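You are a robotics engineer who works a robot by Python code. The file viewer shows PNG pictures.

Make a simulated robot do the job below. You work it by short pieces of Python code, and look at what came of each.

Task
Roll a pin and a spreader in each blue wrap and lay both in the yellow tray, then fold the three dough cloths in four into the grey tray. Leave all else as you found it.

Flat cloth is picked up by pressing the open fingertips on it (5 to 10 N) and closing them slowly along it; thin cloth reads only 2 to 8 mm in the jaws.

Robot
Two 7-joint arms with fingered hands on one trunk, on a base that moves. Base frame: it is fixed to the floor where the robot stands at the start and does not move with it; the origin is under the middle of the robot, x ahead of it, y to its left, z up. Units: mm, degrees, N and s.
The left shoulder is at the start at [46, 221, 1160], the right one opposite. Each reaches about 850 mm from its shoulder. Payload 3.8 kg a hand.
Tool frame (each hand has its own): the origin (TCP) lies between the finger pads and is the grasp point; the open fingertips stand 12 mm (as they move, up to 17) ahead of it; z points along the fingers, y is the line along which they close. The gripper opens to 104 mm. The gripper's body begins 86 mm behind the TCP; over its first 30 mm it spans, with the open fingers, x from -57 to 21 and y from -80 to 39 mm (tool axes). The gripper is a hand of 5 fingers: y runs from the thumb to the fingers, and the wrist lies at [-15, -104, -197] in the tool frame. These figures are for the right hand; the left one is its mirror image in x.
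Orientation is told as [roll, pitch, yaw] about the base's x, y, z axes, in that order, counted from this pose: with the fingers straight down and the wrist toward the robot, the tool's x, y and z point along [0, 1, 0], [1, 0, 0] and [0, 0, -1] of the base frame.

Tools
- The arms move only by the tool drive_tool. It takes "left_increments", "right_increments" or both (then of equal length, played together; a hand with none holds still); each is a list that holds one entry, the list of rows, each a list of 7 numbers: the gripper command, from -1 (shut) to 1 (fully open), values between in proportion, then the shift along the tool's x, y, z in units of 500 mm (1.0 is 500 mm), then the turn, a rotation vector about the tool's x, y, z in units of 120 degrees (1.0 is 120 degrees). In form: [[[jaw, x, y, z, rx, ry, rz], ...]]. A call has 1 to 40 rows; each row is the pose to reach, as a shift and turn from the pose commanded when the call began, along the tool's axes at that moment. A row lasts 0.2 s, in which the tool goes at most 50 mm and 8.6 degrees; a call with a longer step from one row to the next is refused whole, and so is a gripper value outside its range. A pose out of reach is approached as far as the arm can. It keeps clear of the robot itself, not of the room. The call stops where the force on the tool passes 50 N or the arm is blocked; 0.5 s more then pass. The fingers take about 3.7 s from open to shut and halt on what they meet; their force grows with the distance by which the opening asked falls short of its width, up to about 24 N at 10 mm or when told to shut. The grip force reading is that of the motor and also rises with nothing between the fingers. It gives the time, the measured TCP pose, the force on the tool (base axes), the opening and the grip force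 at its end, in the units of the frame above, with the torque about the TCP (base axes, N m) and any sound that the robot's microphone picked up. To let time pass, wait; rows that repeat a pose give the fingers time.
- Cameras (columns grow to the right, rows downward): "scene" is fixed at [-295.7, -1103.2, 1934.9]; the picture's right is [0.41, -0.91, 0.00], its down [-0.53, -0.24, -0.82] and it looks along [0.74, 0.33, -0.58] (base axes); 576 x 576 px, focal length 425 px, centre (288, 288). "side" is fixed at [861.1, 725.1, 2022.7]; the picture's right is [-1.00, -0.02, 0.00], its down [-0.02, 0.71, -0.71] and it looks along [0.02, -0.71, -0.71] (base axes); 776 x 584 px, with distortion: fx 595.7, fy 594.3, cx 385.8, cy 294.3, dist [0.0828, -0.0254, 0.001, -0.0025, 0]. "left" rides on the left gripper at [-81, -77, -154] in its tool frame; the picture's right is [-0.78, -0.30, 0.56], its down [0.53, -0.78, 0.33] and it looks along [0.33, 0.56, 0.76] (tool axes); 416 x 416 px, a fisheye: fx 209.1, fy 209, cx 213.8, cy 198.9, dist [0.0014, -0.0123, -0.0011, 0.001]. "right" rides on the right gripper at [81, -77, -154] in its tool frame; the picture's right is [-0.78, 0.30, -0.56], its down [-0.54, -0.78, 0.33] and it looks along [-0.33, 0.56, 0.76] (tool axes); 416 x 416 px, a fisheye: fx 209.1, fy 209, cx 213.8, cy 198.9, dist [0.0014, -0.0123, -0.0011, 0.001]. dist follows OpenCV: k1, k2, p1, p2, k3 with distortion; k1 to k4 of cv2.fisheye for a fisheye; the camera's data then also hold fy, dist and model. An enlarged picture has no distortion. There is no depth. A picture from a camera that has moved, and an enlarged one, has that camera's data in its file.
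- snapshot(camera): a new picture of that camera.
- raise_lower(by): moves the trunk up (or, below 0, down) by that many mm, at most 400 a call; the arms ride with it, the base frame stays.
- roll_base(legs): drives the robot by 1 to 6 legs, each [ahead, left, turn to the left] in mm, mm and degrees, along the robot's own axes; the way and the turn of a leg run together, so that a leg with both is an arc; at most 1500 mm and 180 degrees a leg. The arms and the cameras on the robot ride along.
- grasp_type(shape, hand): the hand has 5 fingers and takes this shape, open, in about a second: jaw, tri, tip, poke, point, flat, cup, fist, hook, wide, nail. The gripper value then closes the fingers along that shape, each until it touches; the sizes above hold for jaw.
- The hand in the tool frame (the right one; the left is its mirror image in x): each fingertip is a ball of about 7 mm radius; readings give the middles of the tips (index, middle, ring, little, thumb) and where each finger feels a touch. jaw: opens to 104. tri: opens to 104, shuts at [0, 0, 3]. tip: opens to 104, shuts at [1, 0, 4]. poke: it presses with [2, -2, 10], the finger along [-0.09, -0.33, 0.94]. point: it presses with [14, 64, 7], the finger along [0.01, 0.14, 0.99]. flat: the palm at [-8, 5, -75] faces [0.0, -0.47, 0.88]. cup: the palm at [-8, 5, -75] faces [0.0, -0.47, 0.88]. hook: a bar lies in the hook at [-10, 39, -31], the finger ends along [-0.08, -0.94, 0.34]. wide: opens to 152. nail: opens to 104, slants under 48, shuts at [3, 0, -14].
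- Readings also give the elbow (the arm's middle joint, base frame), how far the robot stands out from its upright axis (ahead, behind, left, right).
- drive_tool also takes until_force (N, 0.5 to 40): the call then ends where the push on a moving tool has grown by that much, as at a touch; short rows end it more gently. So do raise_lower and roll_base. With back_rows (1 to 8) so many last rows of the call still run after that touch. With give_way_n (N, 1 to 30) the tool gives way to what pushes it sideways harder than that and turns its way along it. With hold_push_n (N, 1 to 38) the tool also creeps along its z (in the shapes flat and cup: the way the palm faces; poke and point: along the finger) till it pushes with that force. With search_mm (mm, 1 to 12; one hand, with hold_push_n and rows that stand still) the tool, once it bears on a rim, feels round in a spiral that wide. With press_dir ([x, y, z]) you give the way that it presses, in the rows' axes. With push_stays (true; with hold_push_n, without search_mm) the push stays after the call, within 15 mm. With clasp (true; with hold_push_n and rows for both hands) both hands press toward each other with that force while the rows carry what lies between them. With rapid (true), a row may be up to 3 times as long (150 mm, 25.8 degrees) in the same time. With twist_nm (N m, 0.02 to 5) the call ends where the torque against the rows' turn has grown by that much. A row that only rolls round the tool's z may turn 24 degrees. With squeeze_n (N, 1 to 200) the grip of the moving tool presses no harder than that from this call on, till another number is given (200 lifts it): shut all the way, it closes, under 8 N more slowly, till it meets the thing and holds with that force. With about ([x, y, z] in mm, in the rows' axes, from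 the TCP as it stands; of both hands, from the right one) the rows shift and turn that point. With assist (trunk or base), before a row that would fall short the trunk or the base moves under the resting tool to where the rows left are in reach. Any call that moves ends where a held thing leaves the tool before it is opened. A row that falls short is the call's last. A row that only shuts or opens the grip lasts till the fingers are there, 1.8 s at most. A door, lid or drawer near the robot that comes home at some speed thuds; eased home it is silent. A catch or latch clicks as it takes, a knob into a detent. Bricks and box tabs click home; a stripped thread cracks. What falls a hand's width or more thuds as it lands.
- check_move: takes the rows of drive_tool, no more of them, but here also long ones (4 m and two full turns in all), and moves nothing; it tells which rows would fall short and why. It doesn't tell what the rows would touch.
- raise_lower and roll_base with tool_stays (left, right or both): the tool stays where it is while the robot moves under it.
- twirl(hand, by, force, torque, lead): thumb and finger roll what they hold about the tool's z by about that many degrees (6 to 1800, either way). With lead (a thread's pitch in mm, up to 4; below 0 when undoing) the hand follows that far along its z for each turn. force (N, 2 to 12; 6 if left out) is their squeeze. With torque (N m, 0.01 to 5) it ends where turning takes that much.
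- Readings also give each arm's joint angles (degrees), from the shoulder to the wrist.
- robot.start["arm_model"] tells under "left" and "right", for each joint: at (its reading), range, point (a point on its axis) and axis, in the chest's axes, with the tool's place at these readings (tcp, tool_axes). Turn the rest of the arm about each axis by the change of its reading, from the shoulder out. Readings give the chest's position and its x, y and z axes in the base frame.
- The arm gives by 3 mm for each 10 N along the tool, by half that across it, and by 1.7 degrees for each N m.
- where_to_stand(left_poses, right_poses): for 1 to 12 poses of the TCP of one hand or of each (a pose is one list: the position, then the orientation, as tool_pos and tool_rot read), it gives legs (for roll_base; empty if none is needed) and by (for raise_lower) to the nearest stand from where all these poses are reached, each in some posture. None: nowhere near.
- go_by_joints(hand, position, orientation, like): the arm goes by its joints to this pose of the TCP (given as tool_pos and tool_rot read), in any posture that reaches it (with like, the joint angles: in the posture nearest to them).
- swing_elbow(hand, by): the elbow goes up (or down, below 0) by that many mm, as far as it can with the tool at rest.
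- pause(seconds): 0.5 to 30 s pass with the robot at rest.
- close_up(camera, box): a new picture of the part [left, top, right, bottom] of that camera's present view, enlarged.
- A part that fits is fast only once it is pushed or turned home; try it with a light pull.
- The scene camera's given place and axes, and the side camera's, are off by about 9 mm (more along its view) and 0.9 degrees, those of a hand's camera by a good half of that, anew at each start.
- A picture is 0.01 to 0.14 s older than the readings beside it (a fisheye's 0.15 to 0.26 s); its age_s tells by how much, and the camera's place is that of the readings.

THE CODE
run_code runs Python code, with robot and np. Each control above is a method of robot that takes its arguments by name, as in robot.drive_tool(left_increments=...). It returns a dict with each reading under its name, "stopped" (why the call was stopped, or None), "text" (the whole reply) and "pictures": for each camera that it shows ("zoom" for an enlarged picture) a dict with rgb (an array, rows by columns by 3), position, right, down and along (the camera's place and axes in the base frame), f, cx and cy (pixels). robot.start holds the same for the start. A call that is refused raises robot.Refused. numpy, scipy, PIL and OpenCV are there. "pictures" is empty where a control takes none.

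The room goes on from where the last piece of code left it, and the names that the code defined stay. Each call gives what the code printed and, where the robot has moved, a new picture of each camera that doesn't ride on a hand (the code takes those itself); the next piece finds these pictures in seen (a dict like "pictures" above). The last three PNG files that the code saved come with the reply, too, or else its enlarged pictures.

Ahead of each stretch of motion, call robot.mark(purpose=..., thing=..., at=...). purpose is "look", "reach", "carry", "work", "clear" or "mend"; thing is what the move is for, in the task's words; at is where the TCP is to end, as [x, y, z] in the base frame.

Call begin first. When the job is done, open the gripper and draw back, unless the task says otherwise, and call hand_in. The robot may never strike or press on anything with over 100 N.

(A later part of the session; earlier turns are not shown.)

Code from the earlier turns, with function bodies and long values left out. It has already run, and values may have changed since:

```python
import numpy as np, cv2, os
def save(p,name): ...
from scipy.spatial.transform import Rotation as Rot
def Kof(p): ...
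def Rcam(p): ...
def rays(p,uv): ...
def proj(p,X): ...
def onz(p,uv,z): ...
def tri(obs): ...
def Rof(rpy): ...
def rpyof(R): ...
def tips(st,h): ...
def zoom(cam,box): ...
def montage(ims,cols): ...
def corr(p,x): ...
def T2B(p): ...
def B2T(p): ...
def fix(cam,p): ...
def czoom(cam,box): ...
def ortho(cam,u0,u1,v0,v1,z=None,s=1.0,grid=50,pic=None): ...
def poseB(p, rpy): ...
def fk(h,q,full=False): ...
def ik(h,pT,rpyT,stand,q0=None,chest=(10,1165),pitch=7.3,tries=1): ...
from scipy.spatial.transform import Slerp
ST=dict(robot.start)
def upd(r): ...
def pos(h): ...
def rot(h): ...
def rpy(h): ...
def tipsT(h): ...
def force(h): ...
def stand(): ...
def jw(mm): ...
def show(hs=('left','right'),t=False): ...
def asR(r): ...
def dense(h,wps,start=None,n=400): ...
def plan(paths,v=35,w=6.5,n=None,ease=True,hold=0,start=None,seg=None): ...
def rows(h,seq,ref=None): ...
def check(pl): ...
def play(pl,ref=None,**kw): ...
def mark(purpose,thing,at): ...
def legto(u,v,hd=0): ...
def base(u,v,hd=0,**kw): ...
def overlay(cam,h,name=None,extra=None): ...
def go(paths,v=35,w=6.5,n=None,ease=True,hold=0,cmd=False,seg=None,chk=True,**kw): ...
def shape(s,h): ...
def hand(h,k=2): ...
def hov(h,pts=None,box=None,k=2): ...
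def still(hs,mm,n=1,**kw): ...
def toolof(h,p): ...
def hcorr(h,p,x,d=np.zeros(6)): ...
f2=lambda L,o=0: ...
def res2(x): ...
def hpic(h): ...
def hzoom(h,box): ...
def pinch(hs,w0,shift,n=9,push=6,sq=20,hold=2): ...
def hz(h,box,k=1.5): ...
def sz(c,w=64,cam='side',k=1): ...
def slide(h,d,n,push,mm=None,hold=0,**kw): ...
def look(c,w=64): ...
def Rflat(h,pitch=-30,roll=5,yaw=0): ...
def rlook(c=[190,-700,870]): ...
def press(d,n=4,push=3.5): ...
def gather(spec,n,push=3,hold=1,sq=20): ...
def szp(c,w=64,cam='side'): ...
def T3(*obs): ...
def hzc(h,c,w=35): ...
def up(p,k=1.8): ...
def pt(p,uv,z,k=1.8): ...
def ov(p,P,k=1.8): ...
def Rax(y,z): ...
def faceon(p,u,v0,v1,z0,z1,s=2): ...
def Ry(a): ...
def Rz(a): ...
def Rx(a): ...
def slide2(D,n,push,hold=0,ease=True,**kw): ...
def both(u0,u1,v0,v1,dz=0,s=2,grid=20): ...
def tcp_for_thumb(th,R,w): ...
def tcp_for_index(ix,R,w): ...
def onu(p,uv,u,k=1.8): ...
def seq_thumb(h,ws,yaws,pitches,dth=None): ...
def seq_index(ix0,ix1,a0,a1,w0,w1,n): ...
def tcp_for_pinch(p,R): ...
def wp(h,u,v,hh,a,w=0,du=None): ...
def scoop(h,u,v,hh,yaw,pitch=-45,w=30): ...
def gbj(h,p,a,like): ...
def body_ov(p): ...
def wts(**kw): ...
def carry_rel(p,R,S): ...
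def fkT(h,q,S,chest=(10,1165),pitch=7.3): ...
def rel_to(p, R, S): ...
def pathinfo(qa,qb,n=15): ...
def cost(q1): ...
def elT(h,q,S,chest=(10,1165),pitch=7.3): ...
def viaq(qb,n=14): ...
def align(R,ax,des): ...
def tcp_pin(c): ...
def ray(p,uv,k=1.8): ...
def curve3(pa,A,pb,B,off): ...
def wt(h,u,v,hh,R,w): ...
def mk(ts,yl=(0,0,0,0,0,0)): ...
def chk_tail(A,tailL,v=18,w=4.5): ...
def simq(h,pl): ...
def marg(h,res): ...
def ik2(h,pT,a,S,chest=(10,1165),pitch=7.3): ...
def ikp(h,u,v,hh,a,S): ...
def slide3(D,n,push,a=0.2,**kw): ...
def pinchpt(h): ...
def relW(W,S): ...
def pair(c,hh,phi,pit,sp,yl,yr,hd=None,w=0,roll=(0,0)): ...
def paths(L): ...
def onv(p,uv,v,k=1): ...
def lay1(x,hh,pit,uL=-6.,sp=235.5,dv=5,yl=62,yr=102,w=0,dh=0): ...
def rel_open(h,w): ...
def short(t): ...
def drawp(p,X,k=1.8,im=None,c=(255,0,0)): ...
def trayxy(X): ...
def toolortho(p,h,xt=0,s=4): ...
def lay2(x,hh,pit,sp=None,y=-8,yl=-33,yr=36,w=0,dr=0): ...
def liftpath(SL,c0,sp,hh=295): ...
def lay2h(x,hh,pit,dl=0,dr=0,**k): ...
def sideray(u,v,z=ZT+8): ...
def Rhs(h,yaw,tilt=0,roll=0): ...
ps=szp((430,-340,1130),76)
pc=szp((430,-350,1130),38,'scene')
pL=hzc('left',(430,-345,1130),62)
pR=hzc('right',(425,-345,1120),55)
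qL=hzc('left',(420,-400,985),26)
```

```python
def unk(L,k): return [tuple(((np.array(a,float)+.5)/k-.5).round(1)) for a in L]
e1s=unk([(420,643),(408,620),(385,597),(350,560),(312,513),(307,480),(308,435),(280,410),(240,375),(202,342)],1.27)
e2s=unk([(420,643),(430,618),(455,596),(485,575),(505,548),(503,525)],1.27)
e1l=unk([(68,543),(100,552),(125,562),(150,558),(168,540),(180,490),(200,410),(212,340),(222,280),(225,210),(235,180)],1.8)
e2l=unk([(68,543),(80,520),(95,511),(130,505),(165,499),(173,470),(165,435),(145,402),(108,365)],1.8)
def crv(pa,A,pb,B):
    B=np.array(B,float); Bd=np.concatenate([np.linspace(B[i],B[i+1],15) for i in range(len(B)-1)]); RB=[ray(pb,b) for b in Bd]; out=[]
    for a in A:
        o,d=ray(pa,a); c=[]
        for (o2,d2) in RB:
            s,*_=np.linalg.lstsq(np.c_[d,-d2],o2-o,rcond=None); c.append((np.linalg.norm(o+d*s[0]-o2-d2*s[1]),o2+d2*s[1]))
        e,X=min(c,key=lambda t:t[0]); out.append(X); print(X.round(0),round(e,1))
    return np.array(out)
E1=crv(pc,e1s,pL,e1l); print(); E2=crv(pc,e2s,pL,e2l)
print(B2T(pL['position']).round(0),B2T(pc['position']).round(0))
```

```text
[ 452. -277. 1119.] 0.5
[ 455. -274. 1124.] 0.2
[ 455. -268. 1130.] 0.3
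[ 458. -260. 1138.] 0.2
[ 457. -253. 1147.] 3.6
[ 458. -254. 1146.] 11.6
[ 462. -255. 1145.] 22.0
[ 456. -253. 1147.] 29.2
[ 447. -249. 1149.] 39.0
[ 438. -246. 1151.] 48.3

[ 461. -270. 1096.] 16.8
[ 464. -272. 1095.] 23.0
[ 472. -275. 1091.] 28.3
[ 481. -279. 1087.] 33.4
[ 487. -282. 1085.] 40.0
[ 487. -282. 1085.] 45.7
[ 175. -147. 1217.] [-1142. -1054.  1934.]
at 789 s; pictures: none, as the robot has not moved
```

```python
def crv(pa,A,pb,B):
    B=np.array(B,float); Bd=np.concatenate([np.linspace(B[i],B[i+1],15) for i in range(len(B)-1)]); RB=[ray(pb,b,1) for b in Bd]; out=[]
    for a in A:
        o,d=ray(pa,a,1); c=[]
        for (o2,d2) in RB:
            s,*_=np.linalg.lstsq(np.c_[d,-d2],o2-o,rcond=None); c.append((np.linalg.norm(o+d*s[0]-o2-d2*s[1]),o2+d2*s[1]))
        e,X=min(c,key=lambda t:t[0]); out.append(X); print(X.round(0),round(e,1))
    return np.array(out)
E1=crv(pc,e1s,pL,e1l); print(); E2=crv(pc,e2s,pL,e2l)
```

```text
[ 397. -366. 1011.] 0.1
[ 386. -367. 1029.] 0.0
[ 374. -363. 1047.] 0.1
[ 368. -353. 1068.] 0.1
[ 372. -338. 1087.] 0.9
[ 384. -333. 1098.] 0.8
[ 403. -328. 1110.] 0.8
[ 403. -318. 1121.] 0.6
[ 403. -302. 1136.] 0.5
[ 405. -287. 1150.] 0.0

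[ 397. -366. 1011.] 0.1
[ 408. -368. 1019.] 0.2
[ 416. -377. 1026.] 0.1
[ 424. -390. 1033.] 0.1
[ 434. -396. 1041.] 0.4
[ 447. -392. 1046.] 0.2
at 789 s; pictures: none, as the robot has not moved
```

```python
Cc=E1[0]; e1=E1[1]-Cc; e1/=np.linalg.norm(e1); e2=E2[1]-Cc; e2/=np.linalg.norm(e2); Pp=Cc+14*e1+14*e2
def present(pR_new,dyaw):
    M=Rz(dyaw); p0=pos('right'); return (np.array(pR_new,float),M@rot('right'),0),np.array(pR_new)+M@(Pp-p0)
for pRn,dy in[((410,-320,1370),-35),((420,-300,1360),-35),((400,-330,1380),-25),((430,-330,1340),-35)]:
    wR,Pn=present(pRn,dy); Rg=Rhs('left',-10+dy,-38); tg=tcp_for_pinch(Pn,Rg)
    s=short(check(plan({'right':[wR,wR],'left':[(tg-Rg[:,2]*50,Rg,40),(tg,Rg,40)]})))
    print(pRn,dy,Pn.round(0),s,ik2('left',tg,Rg,stand()),ik2('right',wR[0],wR[1],stand())[:2],'wrist',(tg+Rg@[15,-104,-197]).round(0))
```

```text
(410, -320, 1370) -35 [ 373. -319. 1111.] ['ok'] (19.1, array([ 19., -22., -11.,  96.,  12.,   5.,  79.]), array([-127., -220.,  903.]), array([444.,  51., 995.])) (0.0, array([ 144.,    4., -108.,   49.,   87.,  -64.,   50.])) wrist [ 195. -287.  976.]
(420, -300, 1360) -35 [ 383. -299. 1101.] ['ok'] (19.8, array([ 20., -21.,  -8.,  95.,   0.,   5.,  93.]), array([-123., -216.,  903.]), array([452.,  66., 988.])) (0.0, array([ 141.,   -1., -108.,   44.,   87.,  -64.,   49.])) wrist [ 205. -267.  966.]
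(400, -330, 1380) -25 [ 363. -335. 1121.] ['left hand would fall short: row 8, 9, 10, 11, 12 (row 8: joint 7 at its end ; short by 9.0 mm and 4.0 degrees'] (43.6, array([ 18., -22., -13.,  99.,  46.,   5.,  40.]), array([-133., -221.,  902.]), array([ 432.,   44., 1007.])) (0.0, array([ 142.,   12., -101.,   55.,   88.,  -61.,   41.])) wrist [ 182. -334.  986.]
(430, -330, 1340) -35 [ 393. -329. 1081.] ['ok'] (31.1, array([ 21., -22.,  -9.,  91.,   8.,   5.,  85.]), array([-118., -219.,  906.]), array([457.,  47., 979.])) (0.0, array([ 137.,    7., -101.,   52.,   77.,  -65.,   51.])) wrist [ 215. -297.  946.]
at 789 s; pictures: scene, side
```

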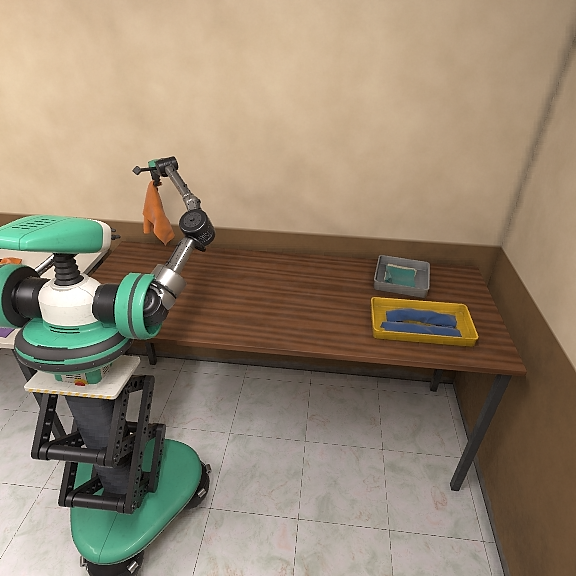

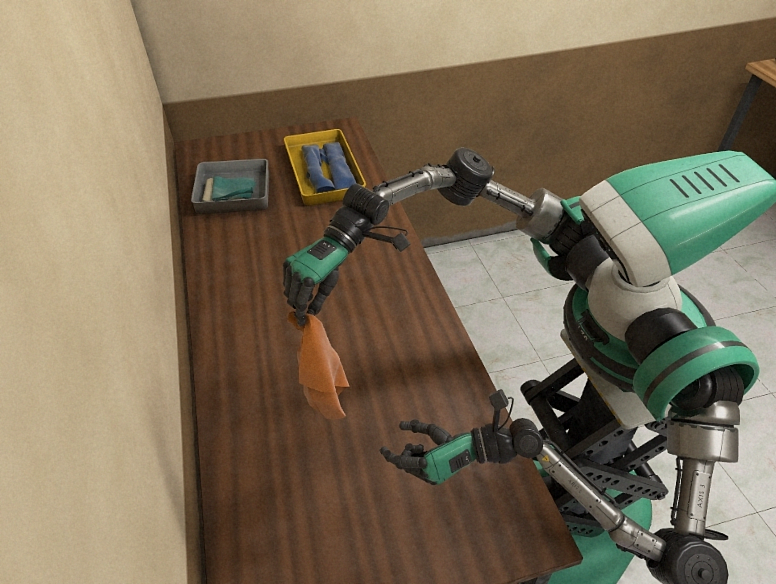

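```python
for pRn,dy in[((410,-310,1368),-42),((410,-320,1370),-35)]:
    wR,Pn=present(pRn,dy); Rg=Rhs('left',-10+dy,-37); tg=tcp_for_pinch(Pn,Rg)
    s=short(check(plan({'right':[wR,wR],'left':[(tg-Rg[:,2]*55,Rg,42),(tg,Rg,42)]}))); print(pRn,dy,Pn.round(0),s)
    if s==['ok']: break
mark('reach','orange dough cloth (lowest corner)',tg)
go({'right':[wR],'left':[(tg-Rg[:,2]*55,Rg,42)]},v=16,w=4.5,squeeze_n=5); show(['left','right'])
import time; time.sleep(2.5)
pL=hzc('left',Pn,55); pc=szp(Pn,24,'scene'); ps=szp(Pn,50)
save(montage([up(pL),up(pc,1.3)],2),'a.png'); save(ps,'b.png')
```

```text
(410, -310, 1368) -42 [ 373. -304. 1109.] ['ok']
t 792.4 stopped None stand [-258.3 -328.4    0.7]
  left [ 345.4 -267.9 1074. ] [-127.4   -0.1   37.8] F [-1.4 -1.9 -2.1] w 42.0 gf 0.1 elb [-150. -178.  884.] q [13, -13, -8, 98, -24, 14, 128]
  right [ 409.3 -310.2 1368. ] [  0.3 -27.8  -7.5] F [ 0.3 -0.2  0. ] w 7.9 gf 4.8 elb [  -2. -507. 1370.] q [145, -3, -115, 44, 90, -67, 55]
   left joints allow a turn about the tool's z of: [0.0, -80.0] | right joints allow a turn about the tool's z of: [20.0, -60.0] | stops so far: 2, the hardest at 69 N
at 793 s; pictures: scene, side, a.png, b.png
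```

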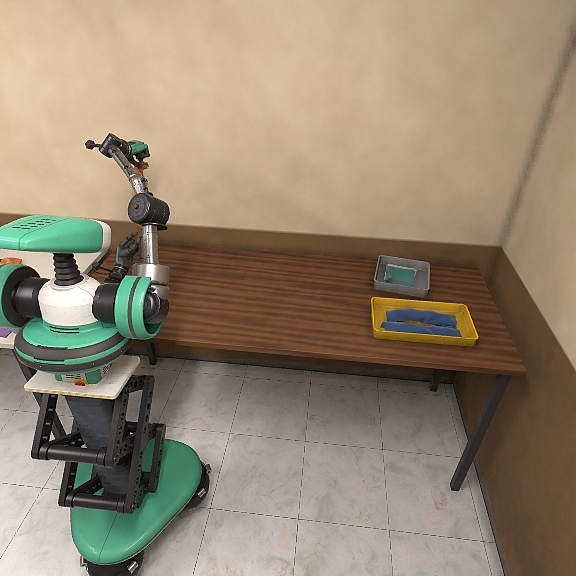

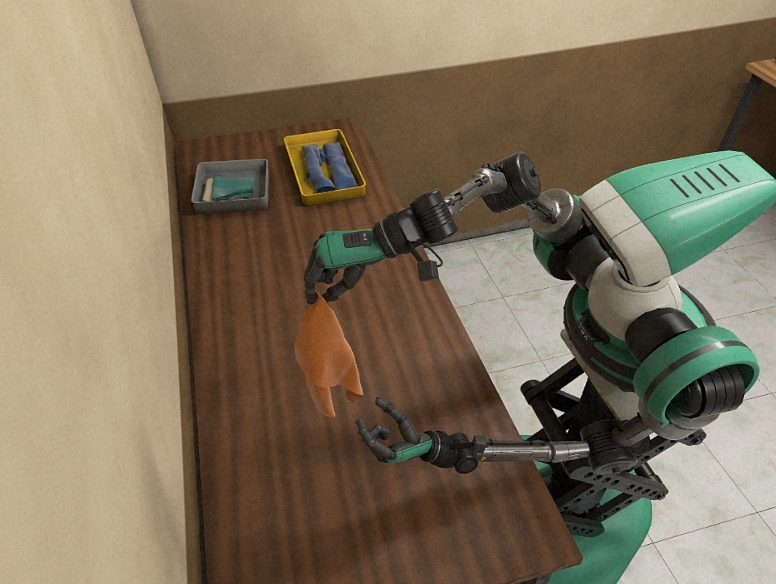

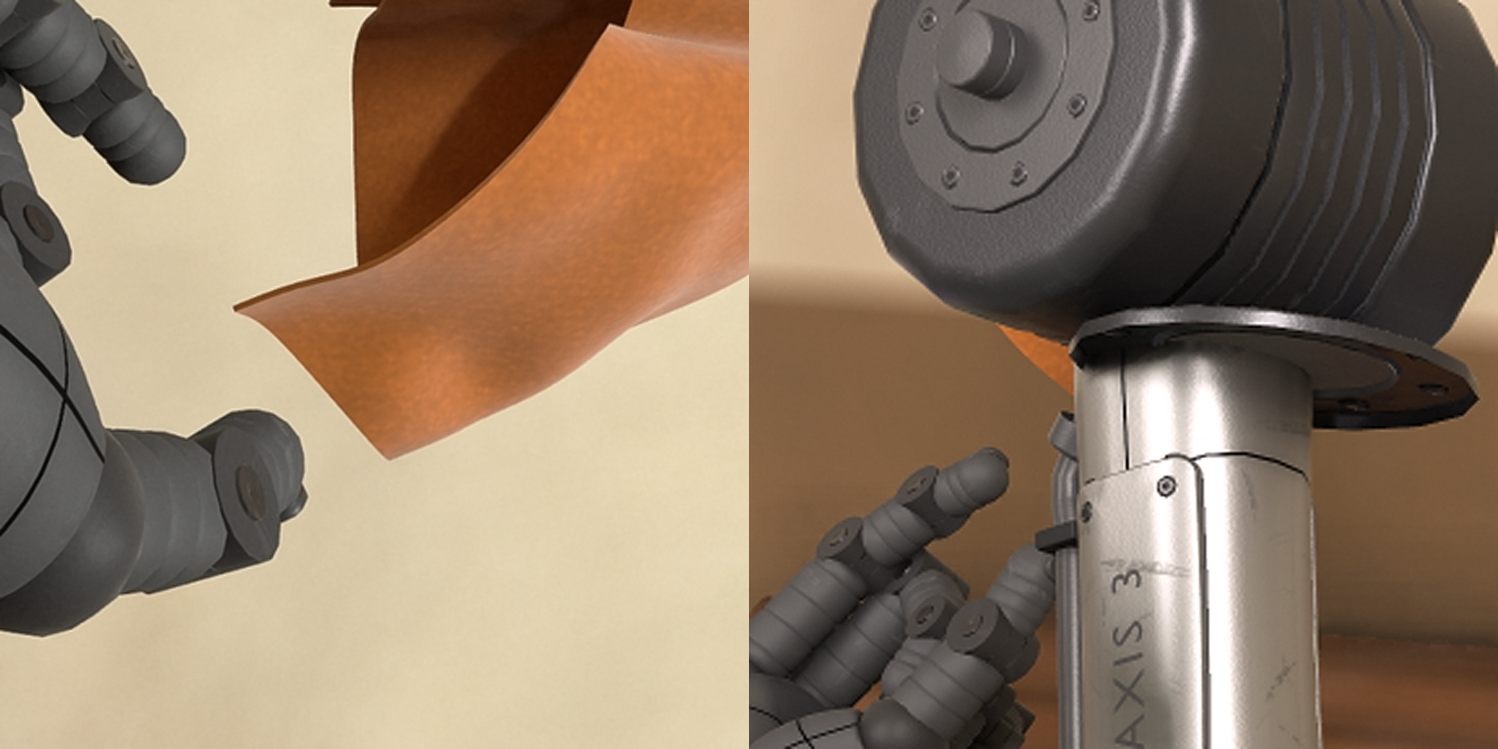

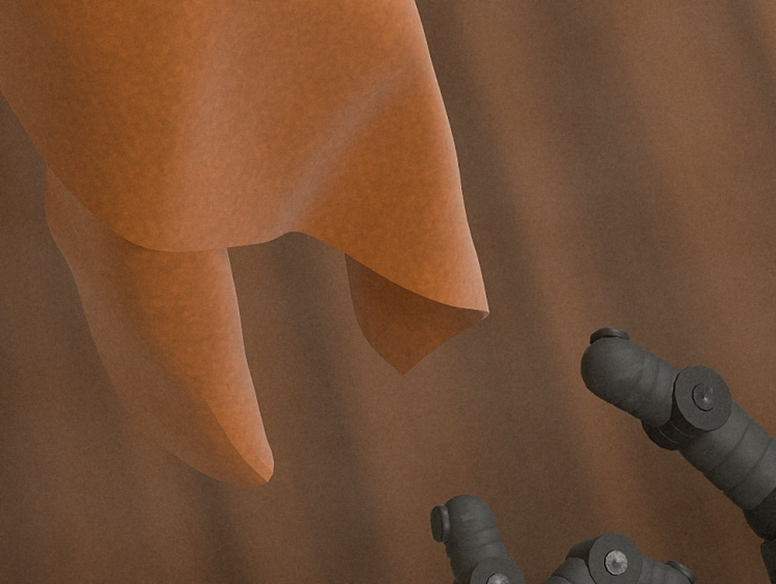

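```python
def tri3(*obs):
    X,e=tri([(p,(np.array(uv,float)+.5)/k-.5) for p,uv,k in obs]); return B2T(X).ravel(),e
def intool(h,X): return (rot(h).T@(np.array(X)-pos(h))).round(1)
pL=hzc('left',Pn,55); ps=szp(Pn,50)
Xc,e=tri3((ps,(403,375),1),(pL,(235,308),1.8)); print('C',Xc.round(0),e,intool('left',Xc))
Xt,e=tri3((ps,(612,368),1),(pL,(260,453),1.8)); print('thumb',e,intool('left',Xt),intool('left',tipsT('left')[4]))
Xi,e=tri3((ps,(468,522),1),(pL,(148,147),1.8)); print('index',e,intool('left',Xi),intool('left',tipsT('left')[0]))
e1s=[(403,375),(425,357),(450,338),(475,322),(488,313)]; e1l=unk([(235,308),(300,285),(360,268),(420,235),(500,170),(560,100),(611,24)],1.8)
e2s=[(403,375),(385,360),(366,340),(352,305),(346,260)]; e2l=unk([(235,308),(265,325),(300,365),(345,412),(390,459)],1.8)
E1=crv(ps,e1s,pL,e1l); print([intool('left',x).tolist() for x in E1]); E2=crv(ps,e2s,pL,e2l); print([intool('left',x).tolist() for x in E2])
save(montage([up(pL),ps['rgb']],2),'a.png')
```

```text
C [ 374. -293. 1090.] [1.5, 1.5] [10.3  7.2 39.8]
thumb [1.8, 1.8] [ -1.7 -29.9   5.2] [  0.3 -29.3   3.4]
index [1.5, 1.5] [-0.4 24.7  6.2] [-0.2 28.2  4.3]
[ 374. -291. 1095.] 0.0
[ 369. -288. 1105.] 0.1
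[ 364. -283. 1118.] 0.1
[ 362. -263. 1149.] 0.9
[ 360. -262. 1149.] 3.9
[[5.0, 8.3, 41.6], [-6.3, 6.4, 43.0], [-21.2, 5.4, 45.0], [-56.3, 16.5, 50.6], [-56.5, 15.6, 48.8]]
[ 374. -294. 1091.] 0.0
[ 377. -298. 1094.] 0.1
[ 380. -303. 1097.] 0.1
[ 382. -310. 1101.] 0.2
[ 381. -320. 1106.] 0.3
[[9.3, 6.3, 40.7], [10.2, 6.6, 46.3], [11.5, 6.3, 52.7], [12.6, 2.8, 60.8], [12.3, -3.7, 69.5]]
at 793 s; pictures: a.png
```

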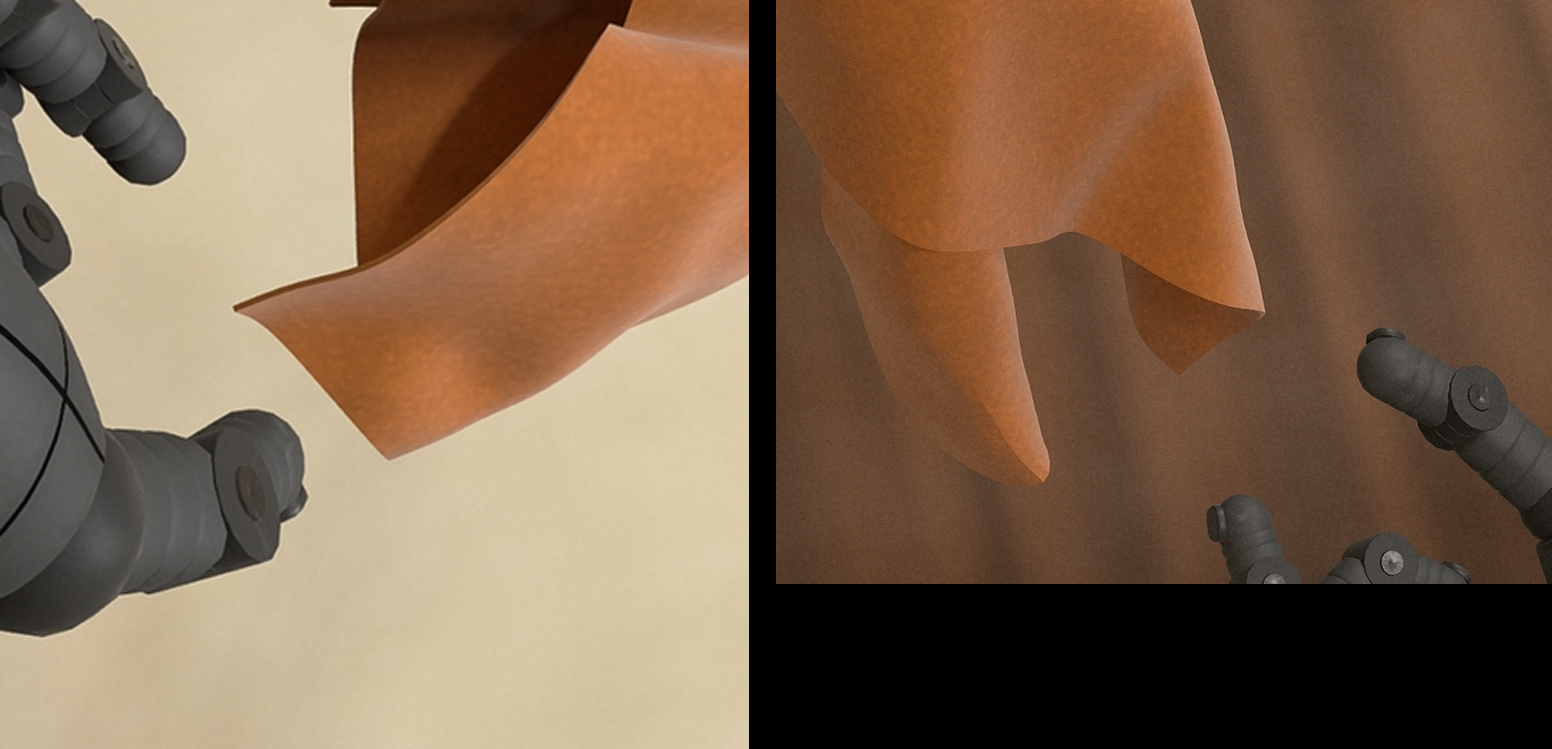

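```python
R=rot('left'); p0=pos('left')
go({'left':[(p0+R@[-2,7,20],None,38),(p0+R@[-3,8,50],None,32)]},v=11); show(['left'])
pL=hzc('left',pos('left'),45); ps=szp(pos('left'),40)
save(montage([up(pL),ps['rgb']],2),'a.png')
```

```text
t 796.8 stopped None stand [-258.3 -328.4    0.7]
  left [ 375.7 -292.3 1106.5] [-127.2   -0.1   37.7] F [-1.6 -1.7 -2. ] w 32.1 gf 0.0 elb [-64. -55. 913.] q [33, 14, -36, 93, 84, 29, 46]
   left joints allow a turn about the tool's z of: [360.0, -10.0] | stops so far: 2, the hardest at 69 N
at 797 s; pictures: scene, side, a.png
```

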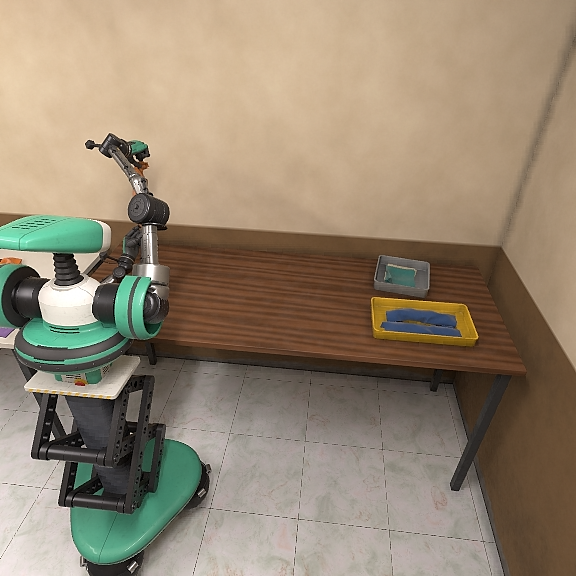

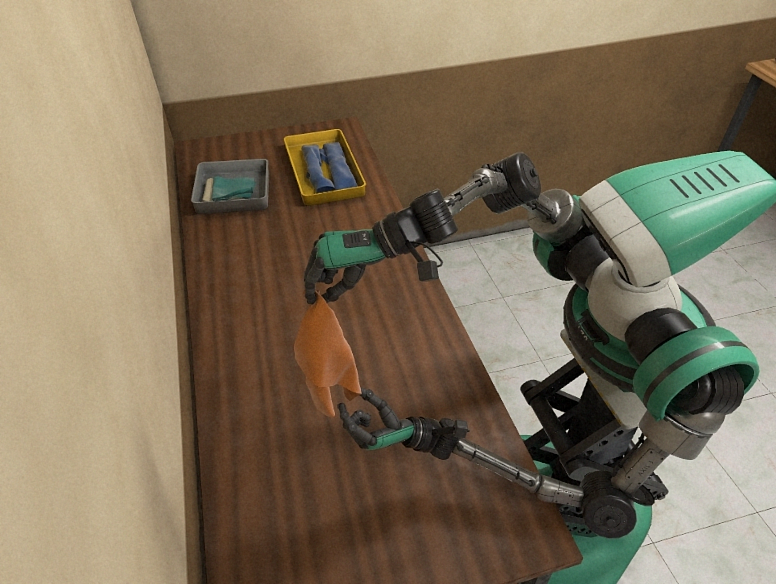

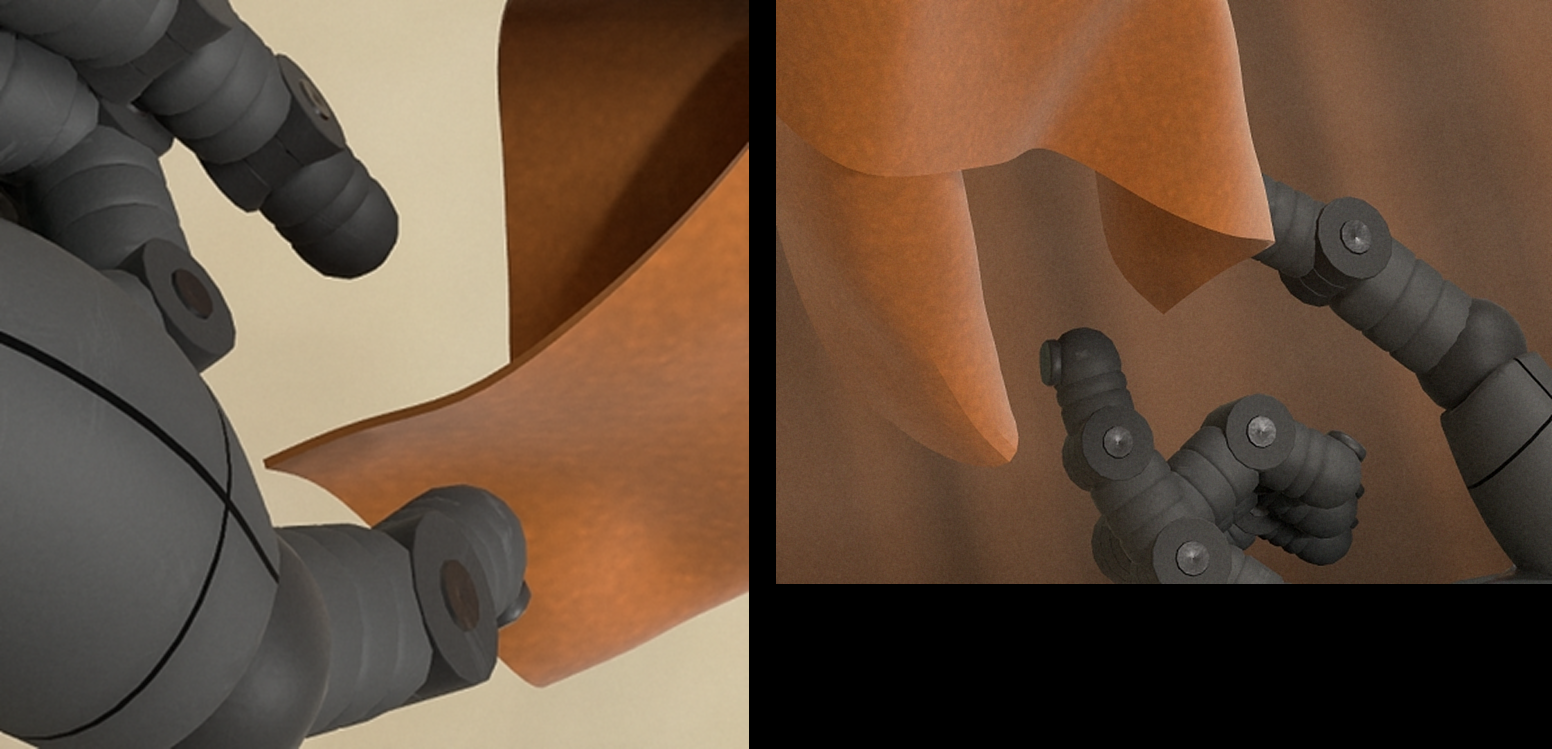

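```python
Xc,e=tri3((ps,(388,314),1),(pL,(265,462),1.8)); Xi,e2=tri3((ps,(310,357),1),(pL,(350,228),1.8))
off=intool('left',tipsT('left')[0])-intool('left',Xi); c=intool('left',Xc)+off; print(c,off,e,e2)
d=np.array([c[0]-14,c[1]+1,c[2]+15-3.5]); print('shift',d.round(1))
if np.abs(d).max()<12:
    R=rot('left'); go({'left':[(pos('left')+R@d,None,18),(pos('left')+R@d,None,0)]},n=7,ease=False,hold=2,squeeze_n=5); show(['left','right'])
    pL=hzc('left',pos('left'),45); ps=szp(pos('left'),40)
    save(montage([up(pL),ps['rgb']],2),'a.png')
```

```text
[16.1 -2.6 -5.4] [ 0.   2.6 -1.2] [1.1, 1.1] [1.0, 1.0]
shift [ 2.1 -1.6  6.1]
t 801.6 stopped None stand [-258.3 -328.4    0.7]
  left [ 377.5 -298.6 1108.9] [-127.2   -0.1   37.7] F [-1.1 -1.9 -2.6] w 0.0 gf 4.9 elb [-61. -60. 914.] q [33, 12, -36, 92, 84, 29, 45]
  right [ 409.5 -310.3 1367.7] [  0.3 -27.7  -7.4] F [ 0.2 -0.3  0. ] w 7.9 gf 5.2 elb [  -2. -507. 1369.] q [145, -3, -114, 44, 90, -67, 55]
   left_mean force: [-0.57, -2.19, -2.49] | right_mean force: [0.24, -0.23, -0.09] | left joints allow a turn about the tool's z of: [110.0, -10.0] | stops so far: 2, the hardest at 69 N
at 802 s; pictures: scene, side, a.png
```

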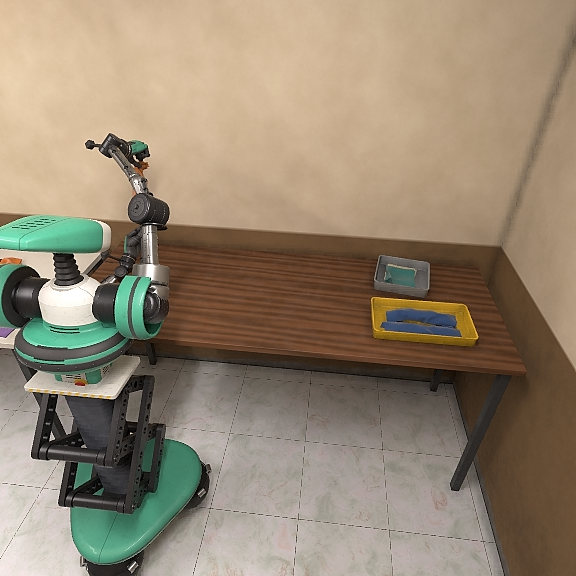

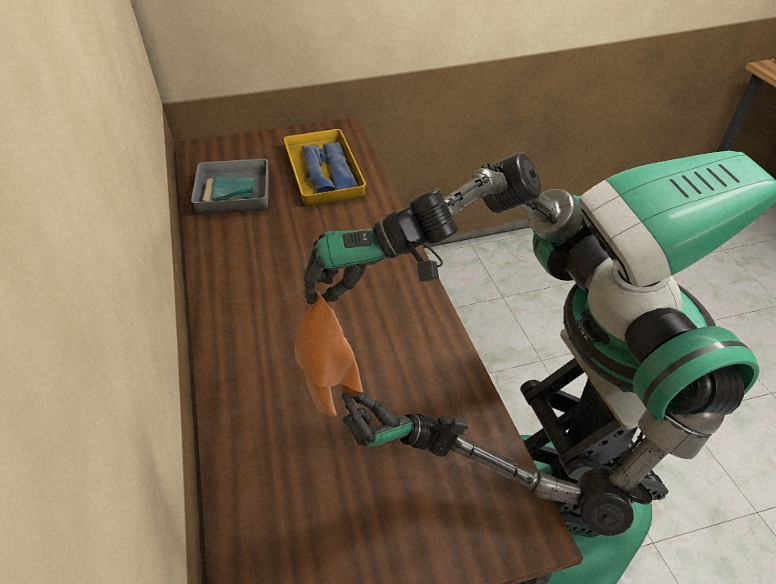

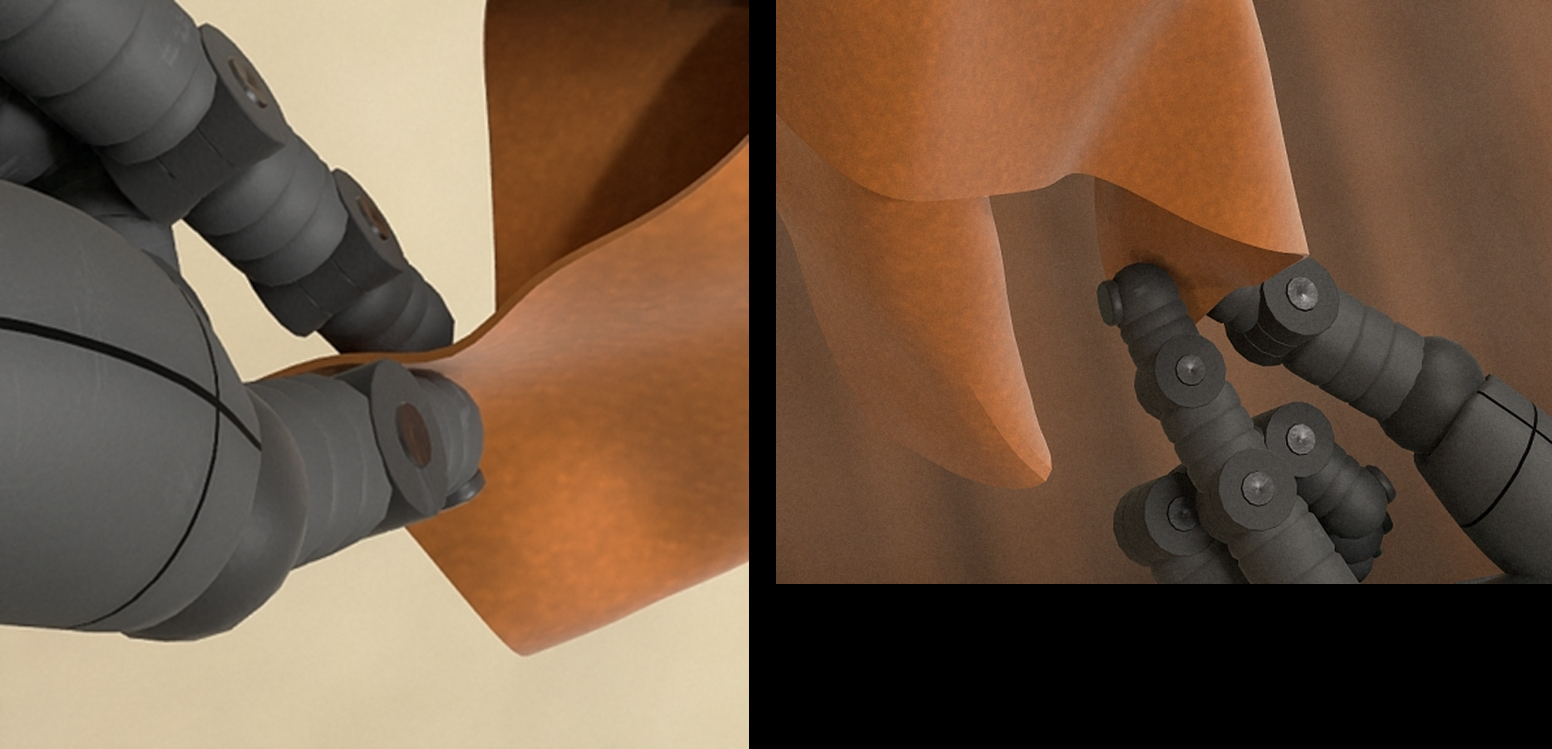

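```python
def mix(Ra,Rb,f): return Slerp([0,1],Rot.from_matrix([Ra,Rb]))(f).as_matrix()
RLh=Rof((0,-28,-30)); RRh=Rhs('right',50,15); RL0=rot('left'); RR0=rot('right')
def exch(RLh,RRh,pLe=(400,-280,1330),pRe=(410,-450,1170)):
    return {'left':[(np.array([380,-262,1150.]),mix(RL0,RLh,0.3),0),(np.array([390,-245,1235.]),mix(RL0,RLh,0.65),0),(np.array(pLe,float),RLh,0)],
    'right':[(np.array([415,-385,1340.]),mix(RR0,RRh,0.25),0),(np.array([418,-450,1270.]),mix(RR0,RRh,0.6),0),(np.array(pRe,float),RRh,0)]}
A=exch(RLh,RRh); pl=plan(A,v=22,w=6); print(len(pl['left']),[round(float(np.linalg.norm(a[0]-b[0]))) for a,b in zip(pl['left'],pl['right'])])
print(short(check(pl)))
def campos(h,p,R): return p+R@np.array([81 if h=='right' else -81,-77,-154])
print([round(float(np.linalg.norm(campos('left',*a[:2])-campos('right',*b[:2])))) for a,b in zip(pl['left'],pl['right'])])
```

```text
23 [260, 256, 250, 245, 240, 235, 230, 226, 222, 218, 216, 215, 214, 212, 208, 205, 203, 204, 207, 212, 221, 230, 234]
['ok']
[392, 385, 375, 365, 355, 346, 336, 327, 318, 310, 303, 296, 290, 282, 274, 266, 259, 254, 251, 252, 255, 260, 262]
at 802 s; pictures: scene, side
```

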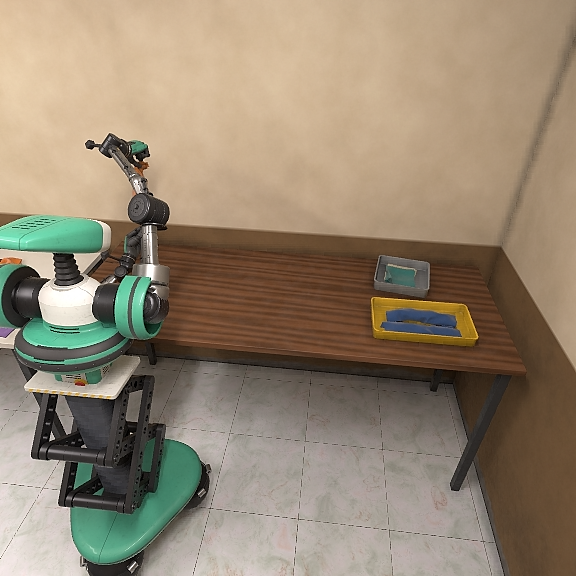

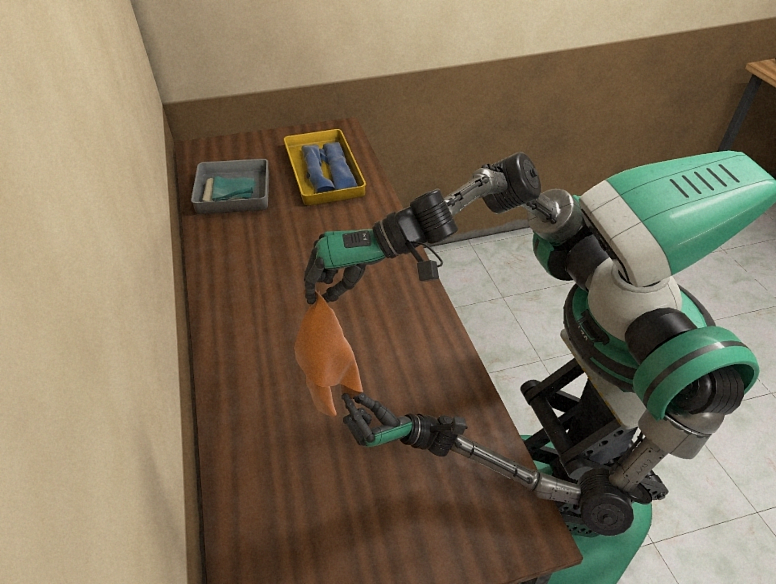

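```python
mark('work','orange dough cloth (hang it from its corner)',(400,-280,1330))
play(pl,squeeze_n=5); show(['left','right'])
mid=montage([sz((410,-370,1200),170),sz((410,-370,1200),80,'scene')],2); save(mid,'c.png')
if ST['stopped'] is None:
    R=rot('right')
    go({'right':[(pos('right')-R[:,2]*4,None,26),(pos('right')-R[:,2]*30+[0,0,-20],None,42),(np.array([335,-440,1085.]),Rhs('right',50,5),44)]},v=20,seg=2.5); show(['left','right'])
    time.sleep(3)
    ps=szp((400,-290,1140),130); pc=szp((400,-290,1140),60,'scene')
    save(montage([ps['rgb'],pc['rgb']],2),'a.png')
    pL=hpic('left'); pR=hpic('right'); save(montage([up(pL),up(pR)],2),'b.png')
```

```text
t 806.7 stopped None stand [-258.3 -328.4    0.7]
  left [ 400.2 -279.4 1330.2] [ -0.1 -28.1 -29.6] F [-0.5 -0.4 -1.1] w 0.0 gf 4.8 elb [ -29.  -14. 1373.] q [150, 23, -125, 68, 130, -36, 7]
  right [ 410.4 -451.2 1170.6] [ 74.8  -0.2 -40. ] F [ 0.1  1.  -0.2] w 7.9 gf 4.9 elb [ -21. -772. 1218.] q [117, 55, -106, 108, 26, -40, 160]
   left joints allow a turn about the tool's z of: [50.0, -90.0] | right joints allow a turn about the tool's z of: [140.0, -50.0] | stops so far: 2, the hardest at 69 N
t 810.1 stopped None stand [-258.3 -328.4    0.7]
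  left [ 400.2 -279.4 1330. ] [ -0.2 -28.2 -29.6] F [-0.6 -0.3 -0.9] w 0.0 gf 4.6 elb [ -29.  -14. 1373.] q [150, 23, -125, 69, 130, -36, 7]
  right [ 335.5 -439.7 1084.6] [ 85.2   0.  -40.1] F [0.  1.1 0.1] w 43.6 gf 0.1 elb [ -60. -795. 1090.] q [67, 62, -71, 124, -10, -48, 172]
   right joints allow a turn about the tool's z of: [120.0, -40.0] | stops so far: 2, the hardest at 69 N
at 814 s; pictures: scene, side, c.png, a.png, b.png
```

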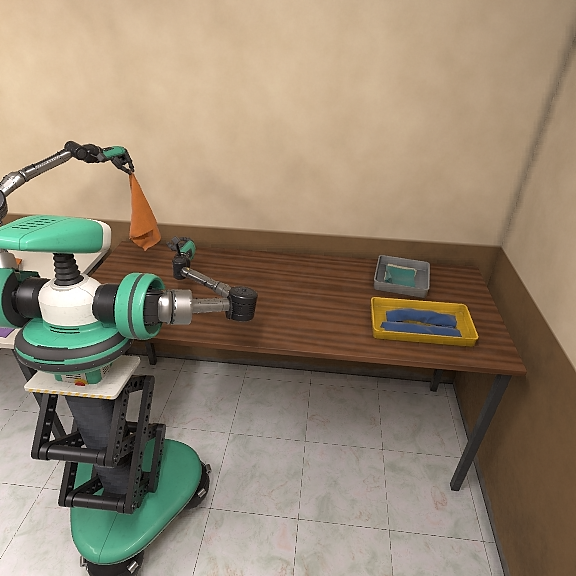

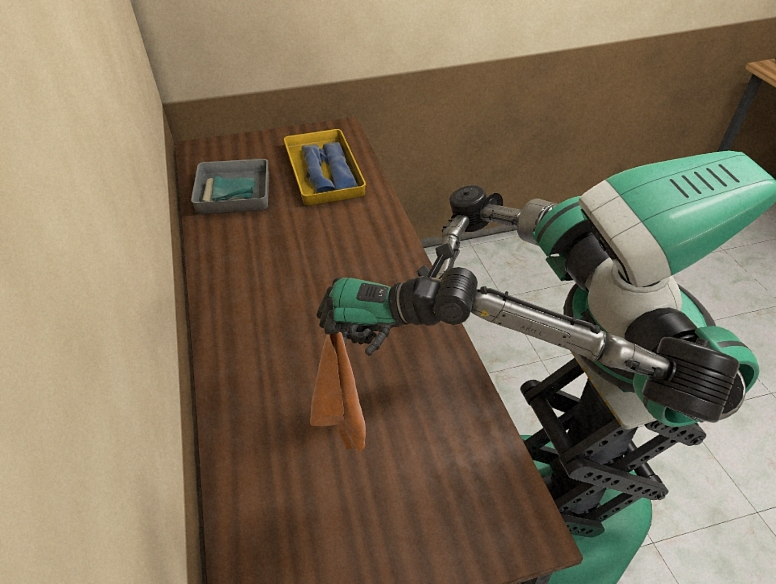

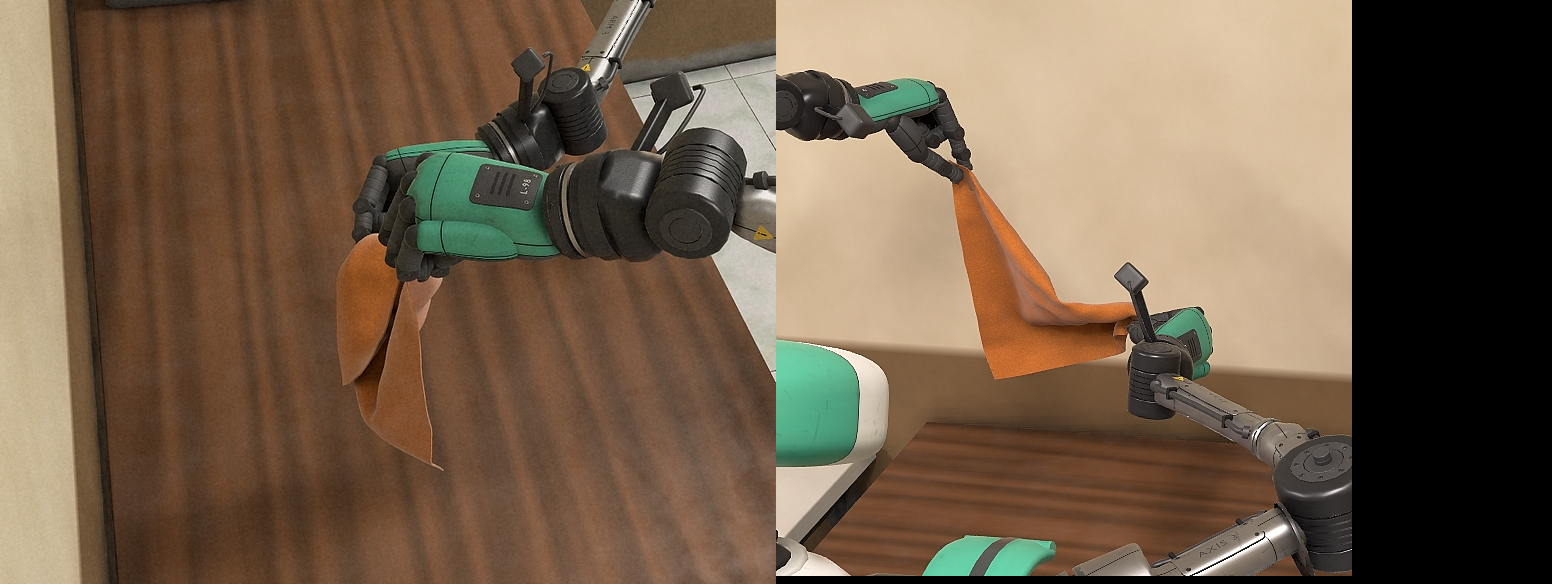

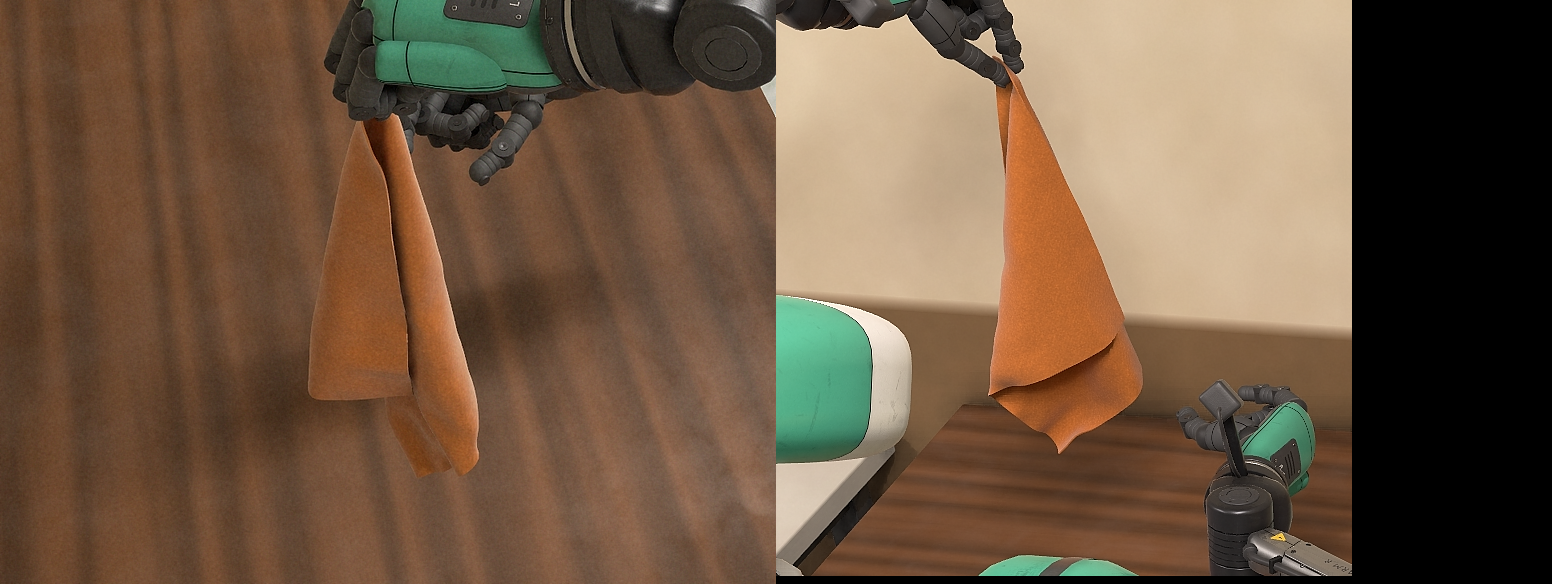

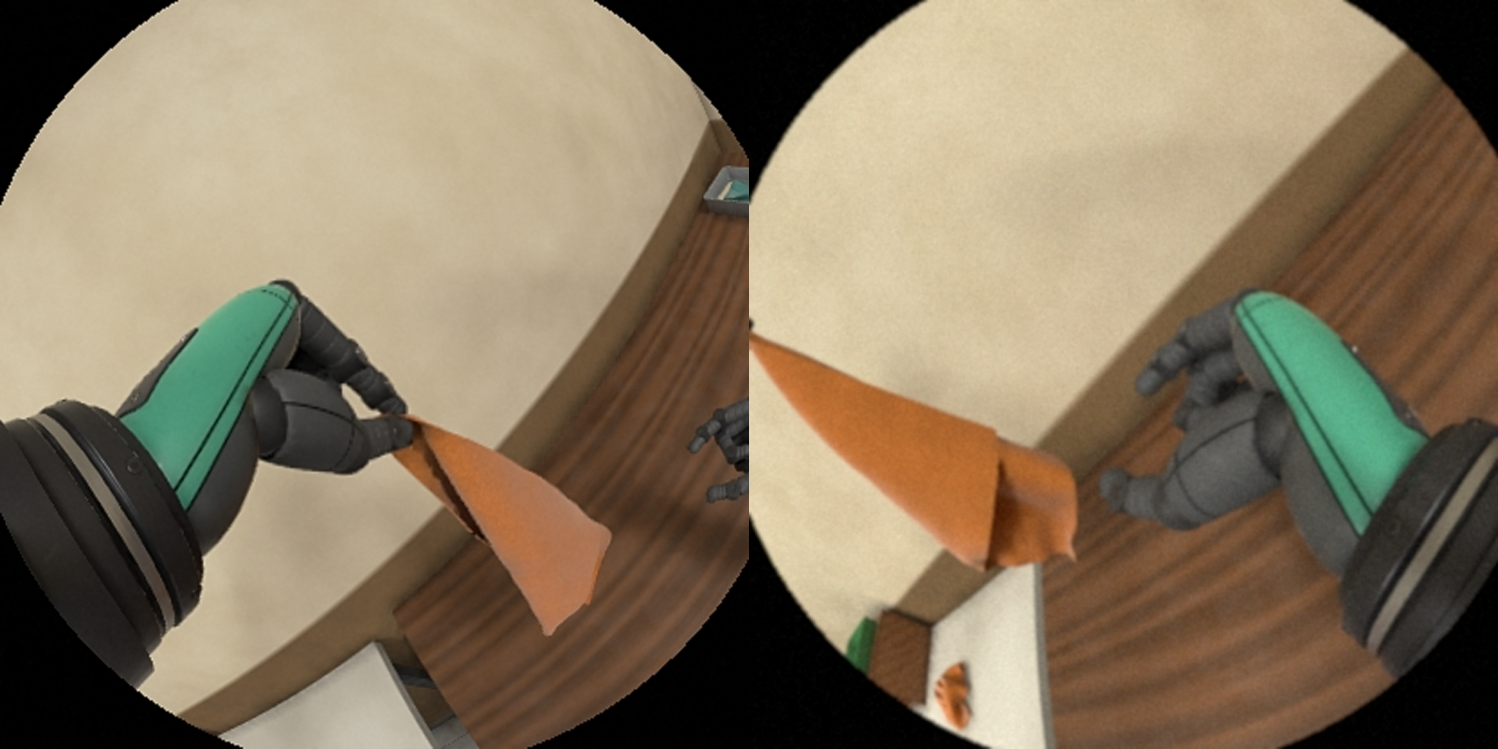

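```python
ps=szp((400,-290,1110),66); pc=szp((400,-295,1120),42,'scene')
save(montage([up(ps,1.2),up(pc,1.22)],2),'a.png')
pL=hzc('left',(400,-290,1130),62); pR=hzc('right',(400,-295,1080),62)
save(montage([up(pL),up(pR)],2),'b.png')
```

```text
at 818 s; pictures: a.png, b.png
```

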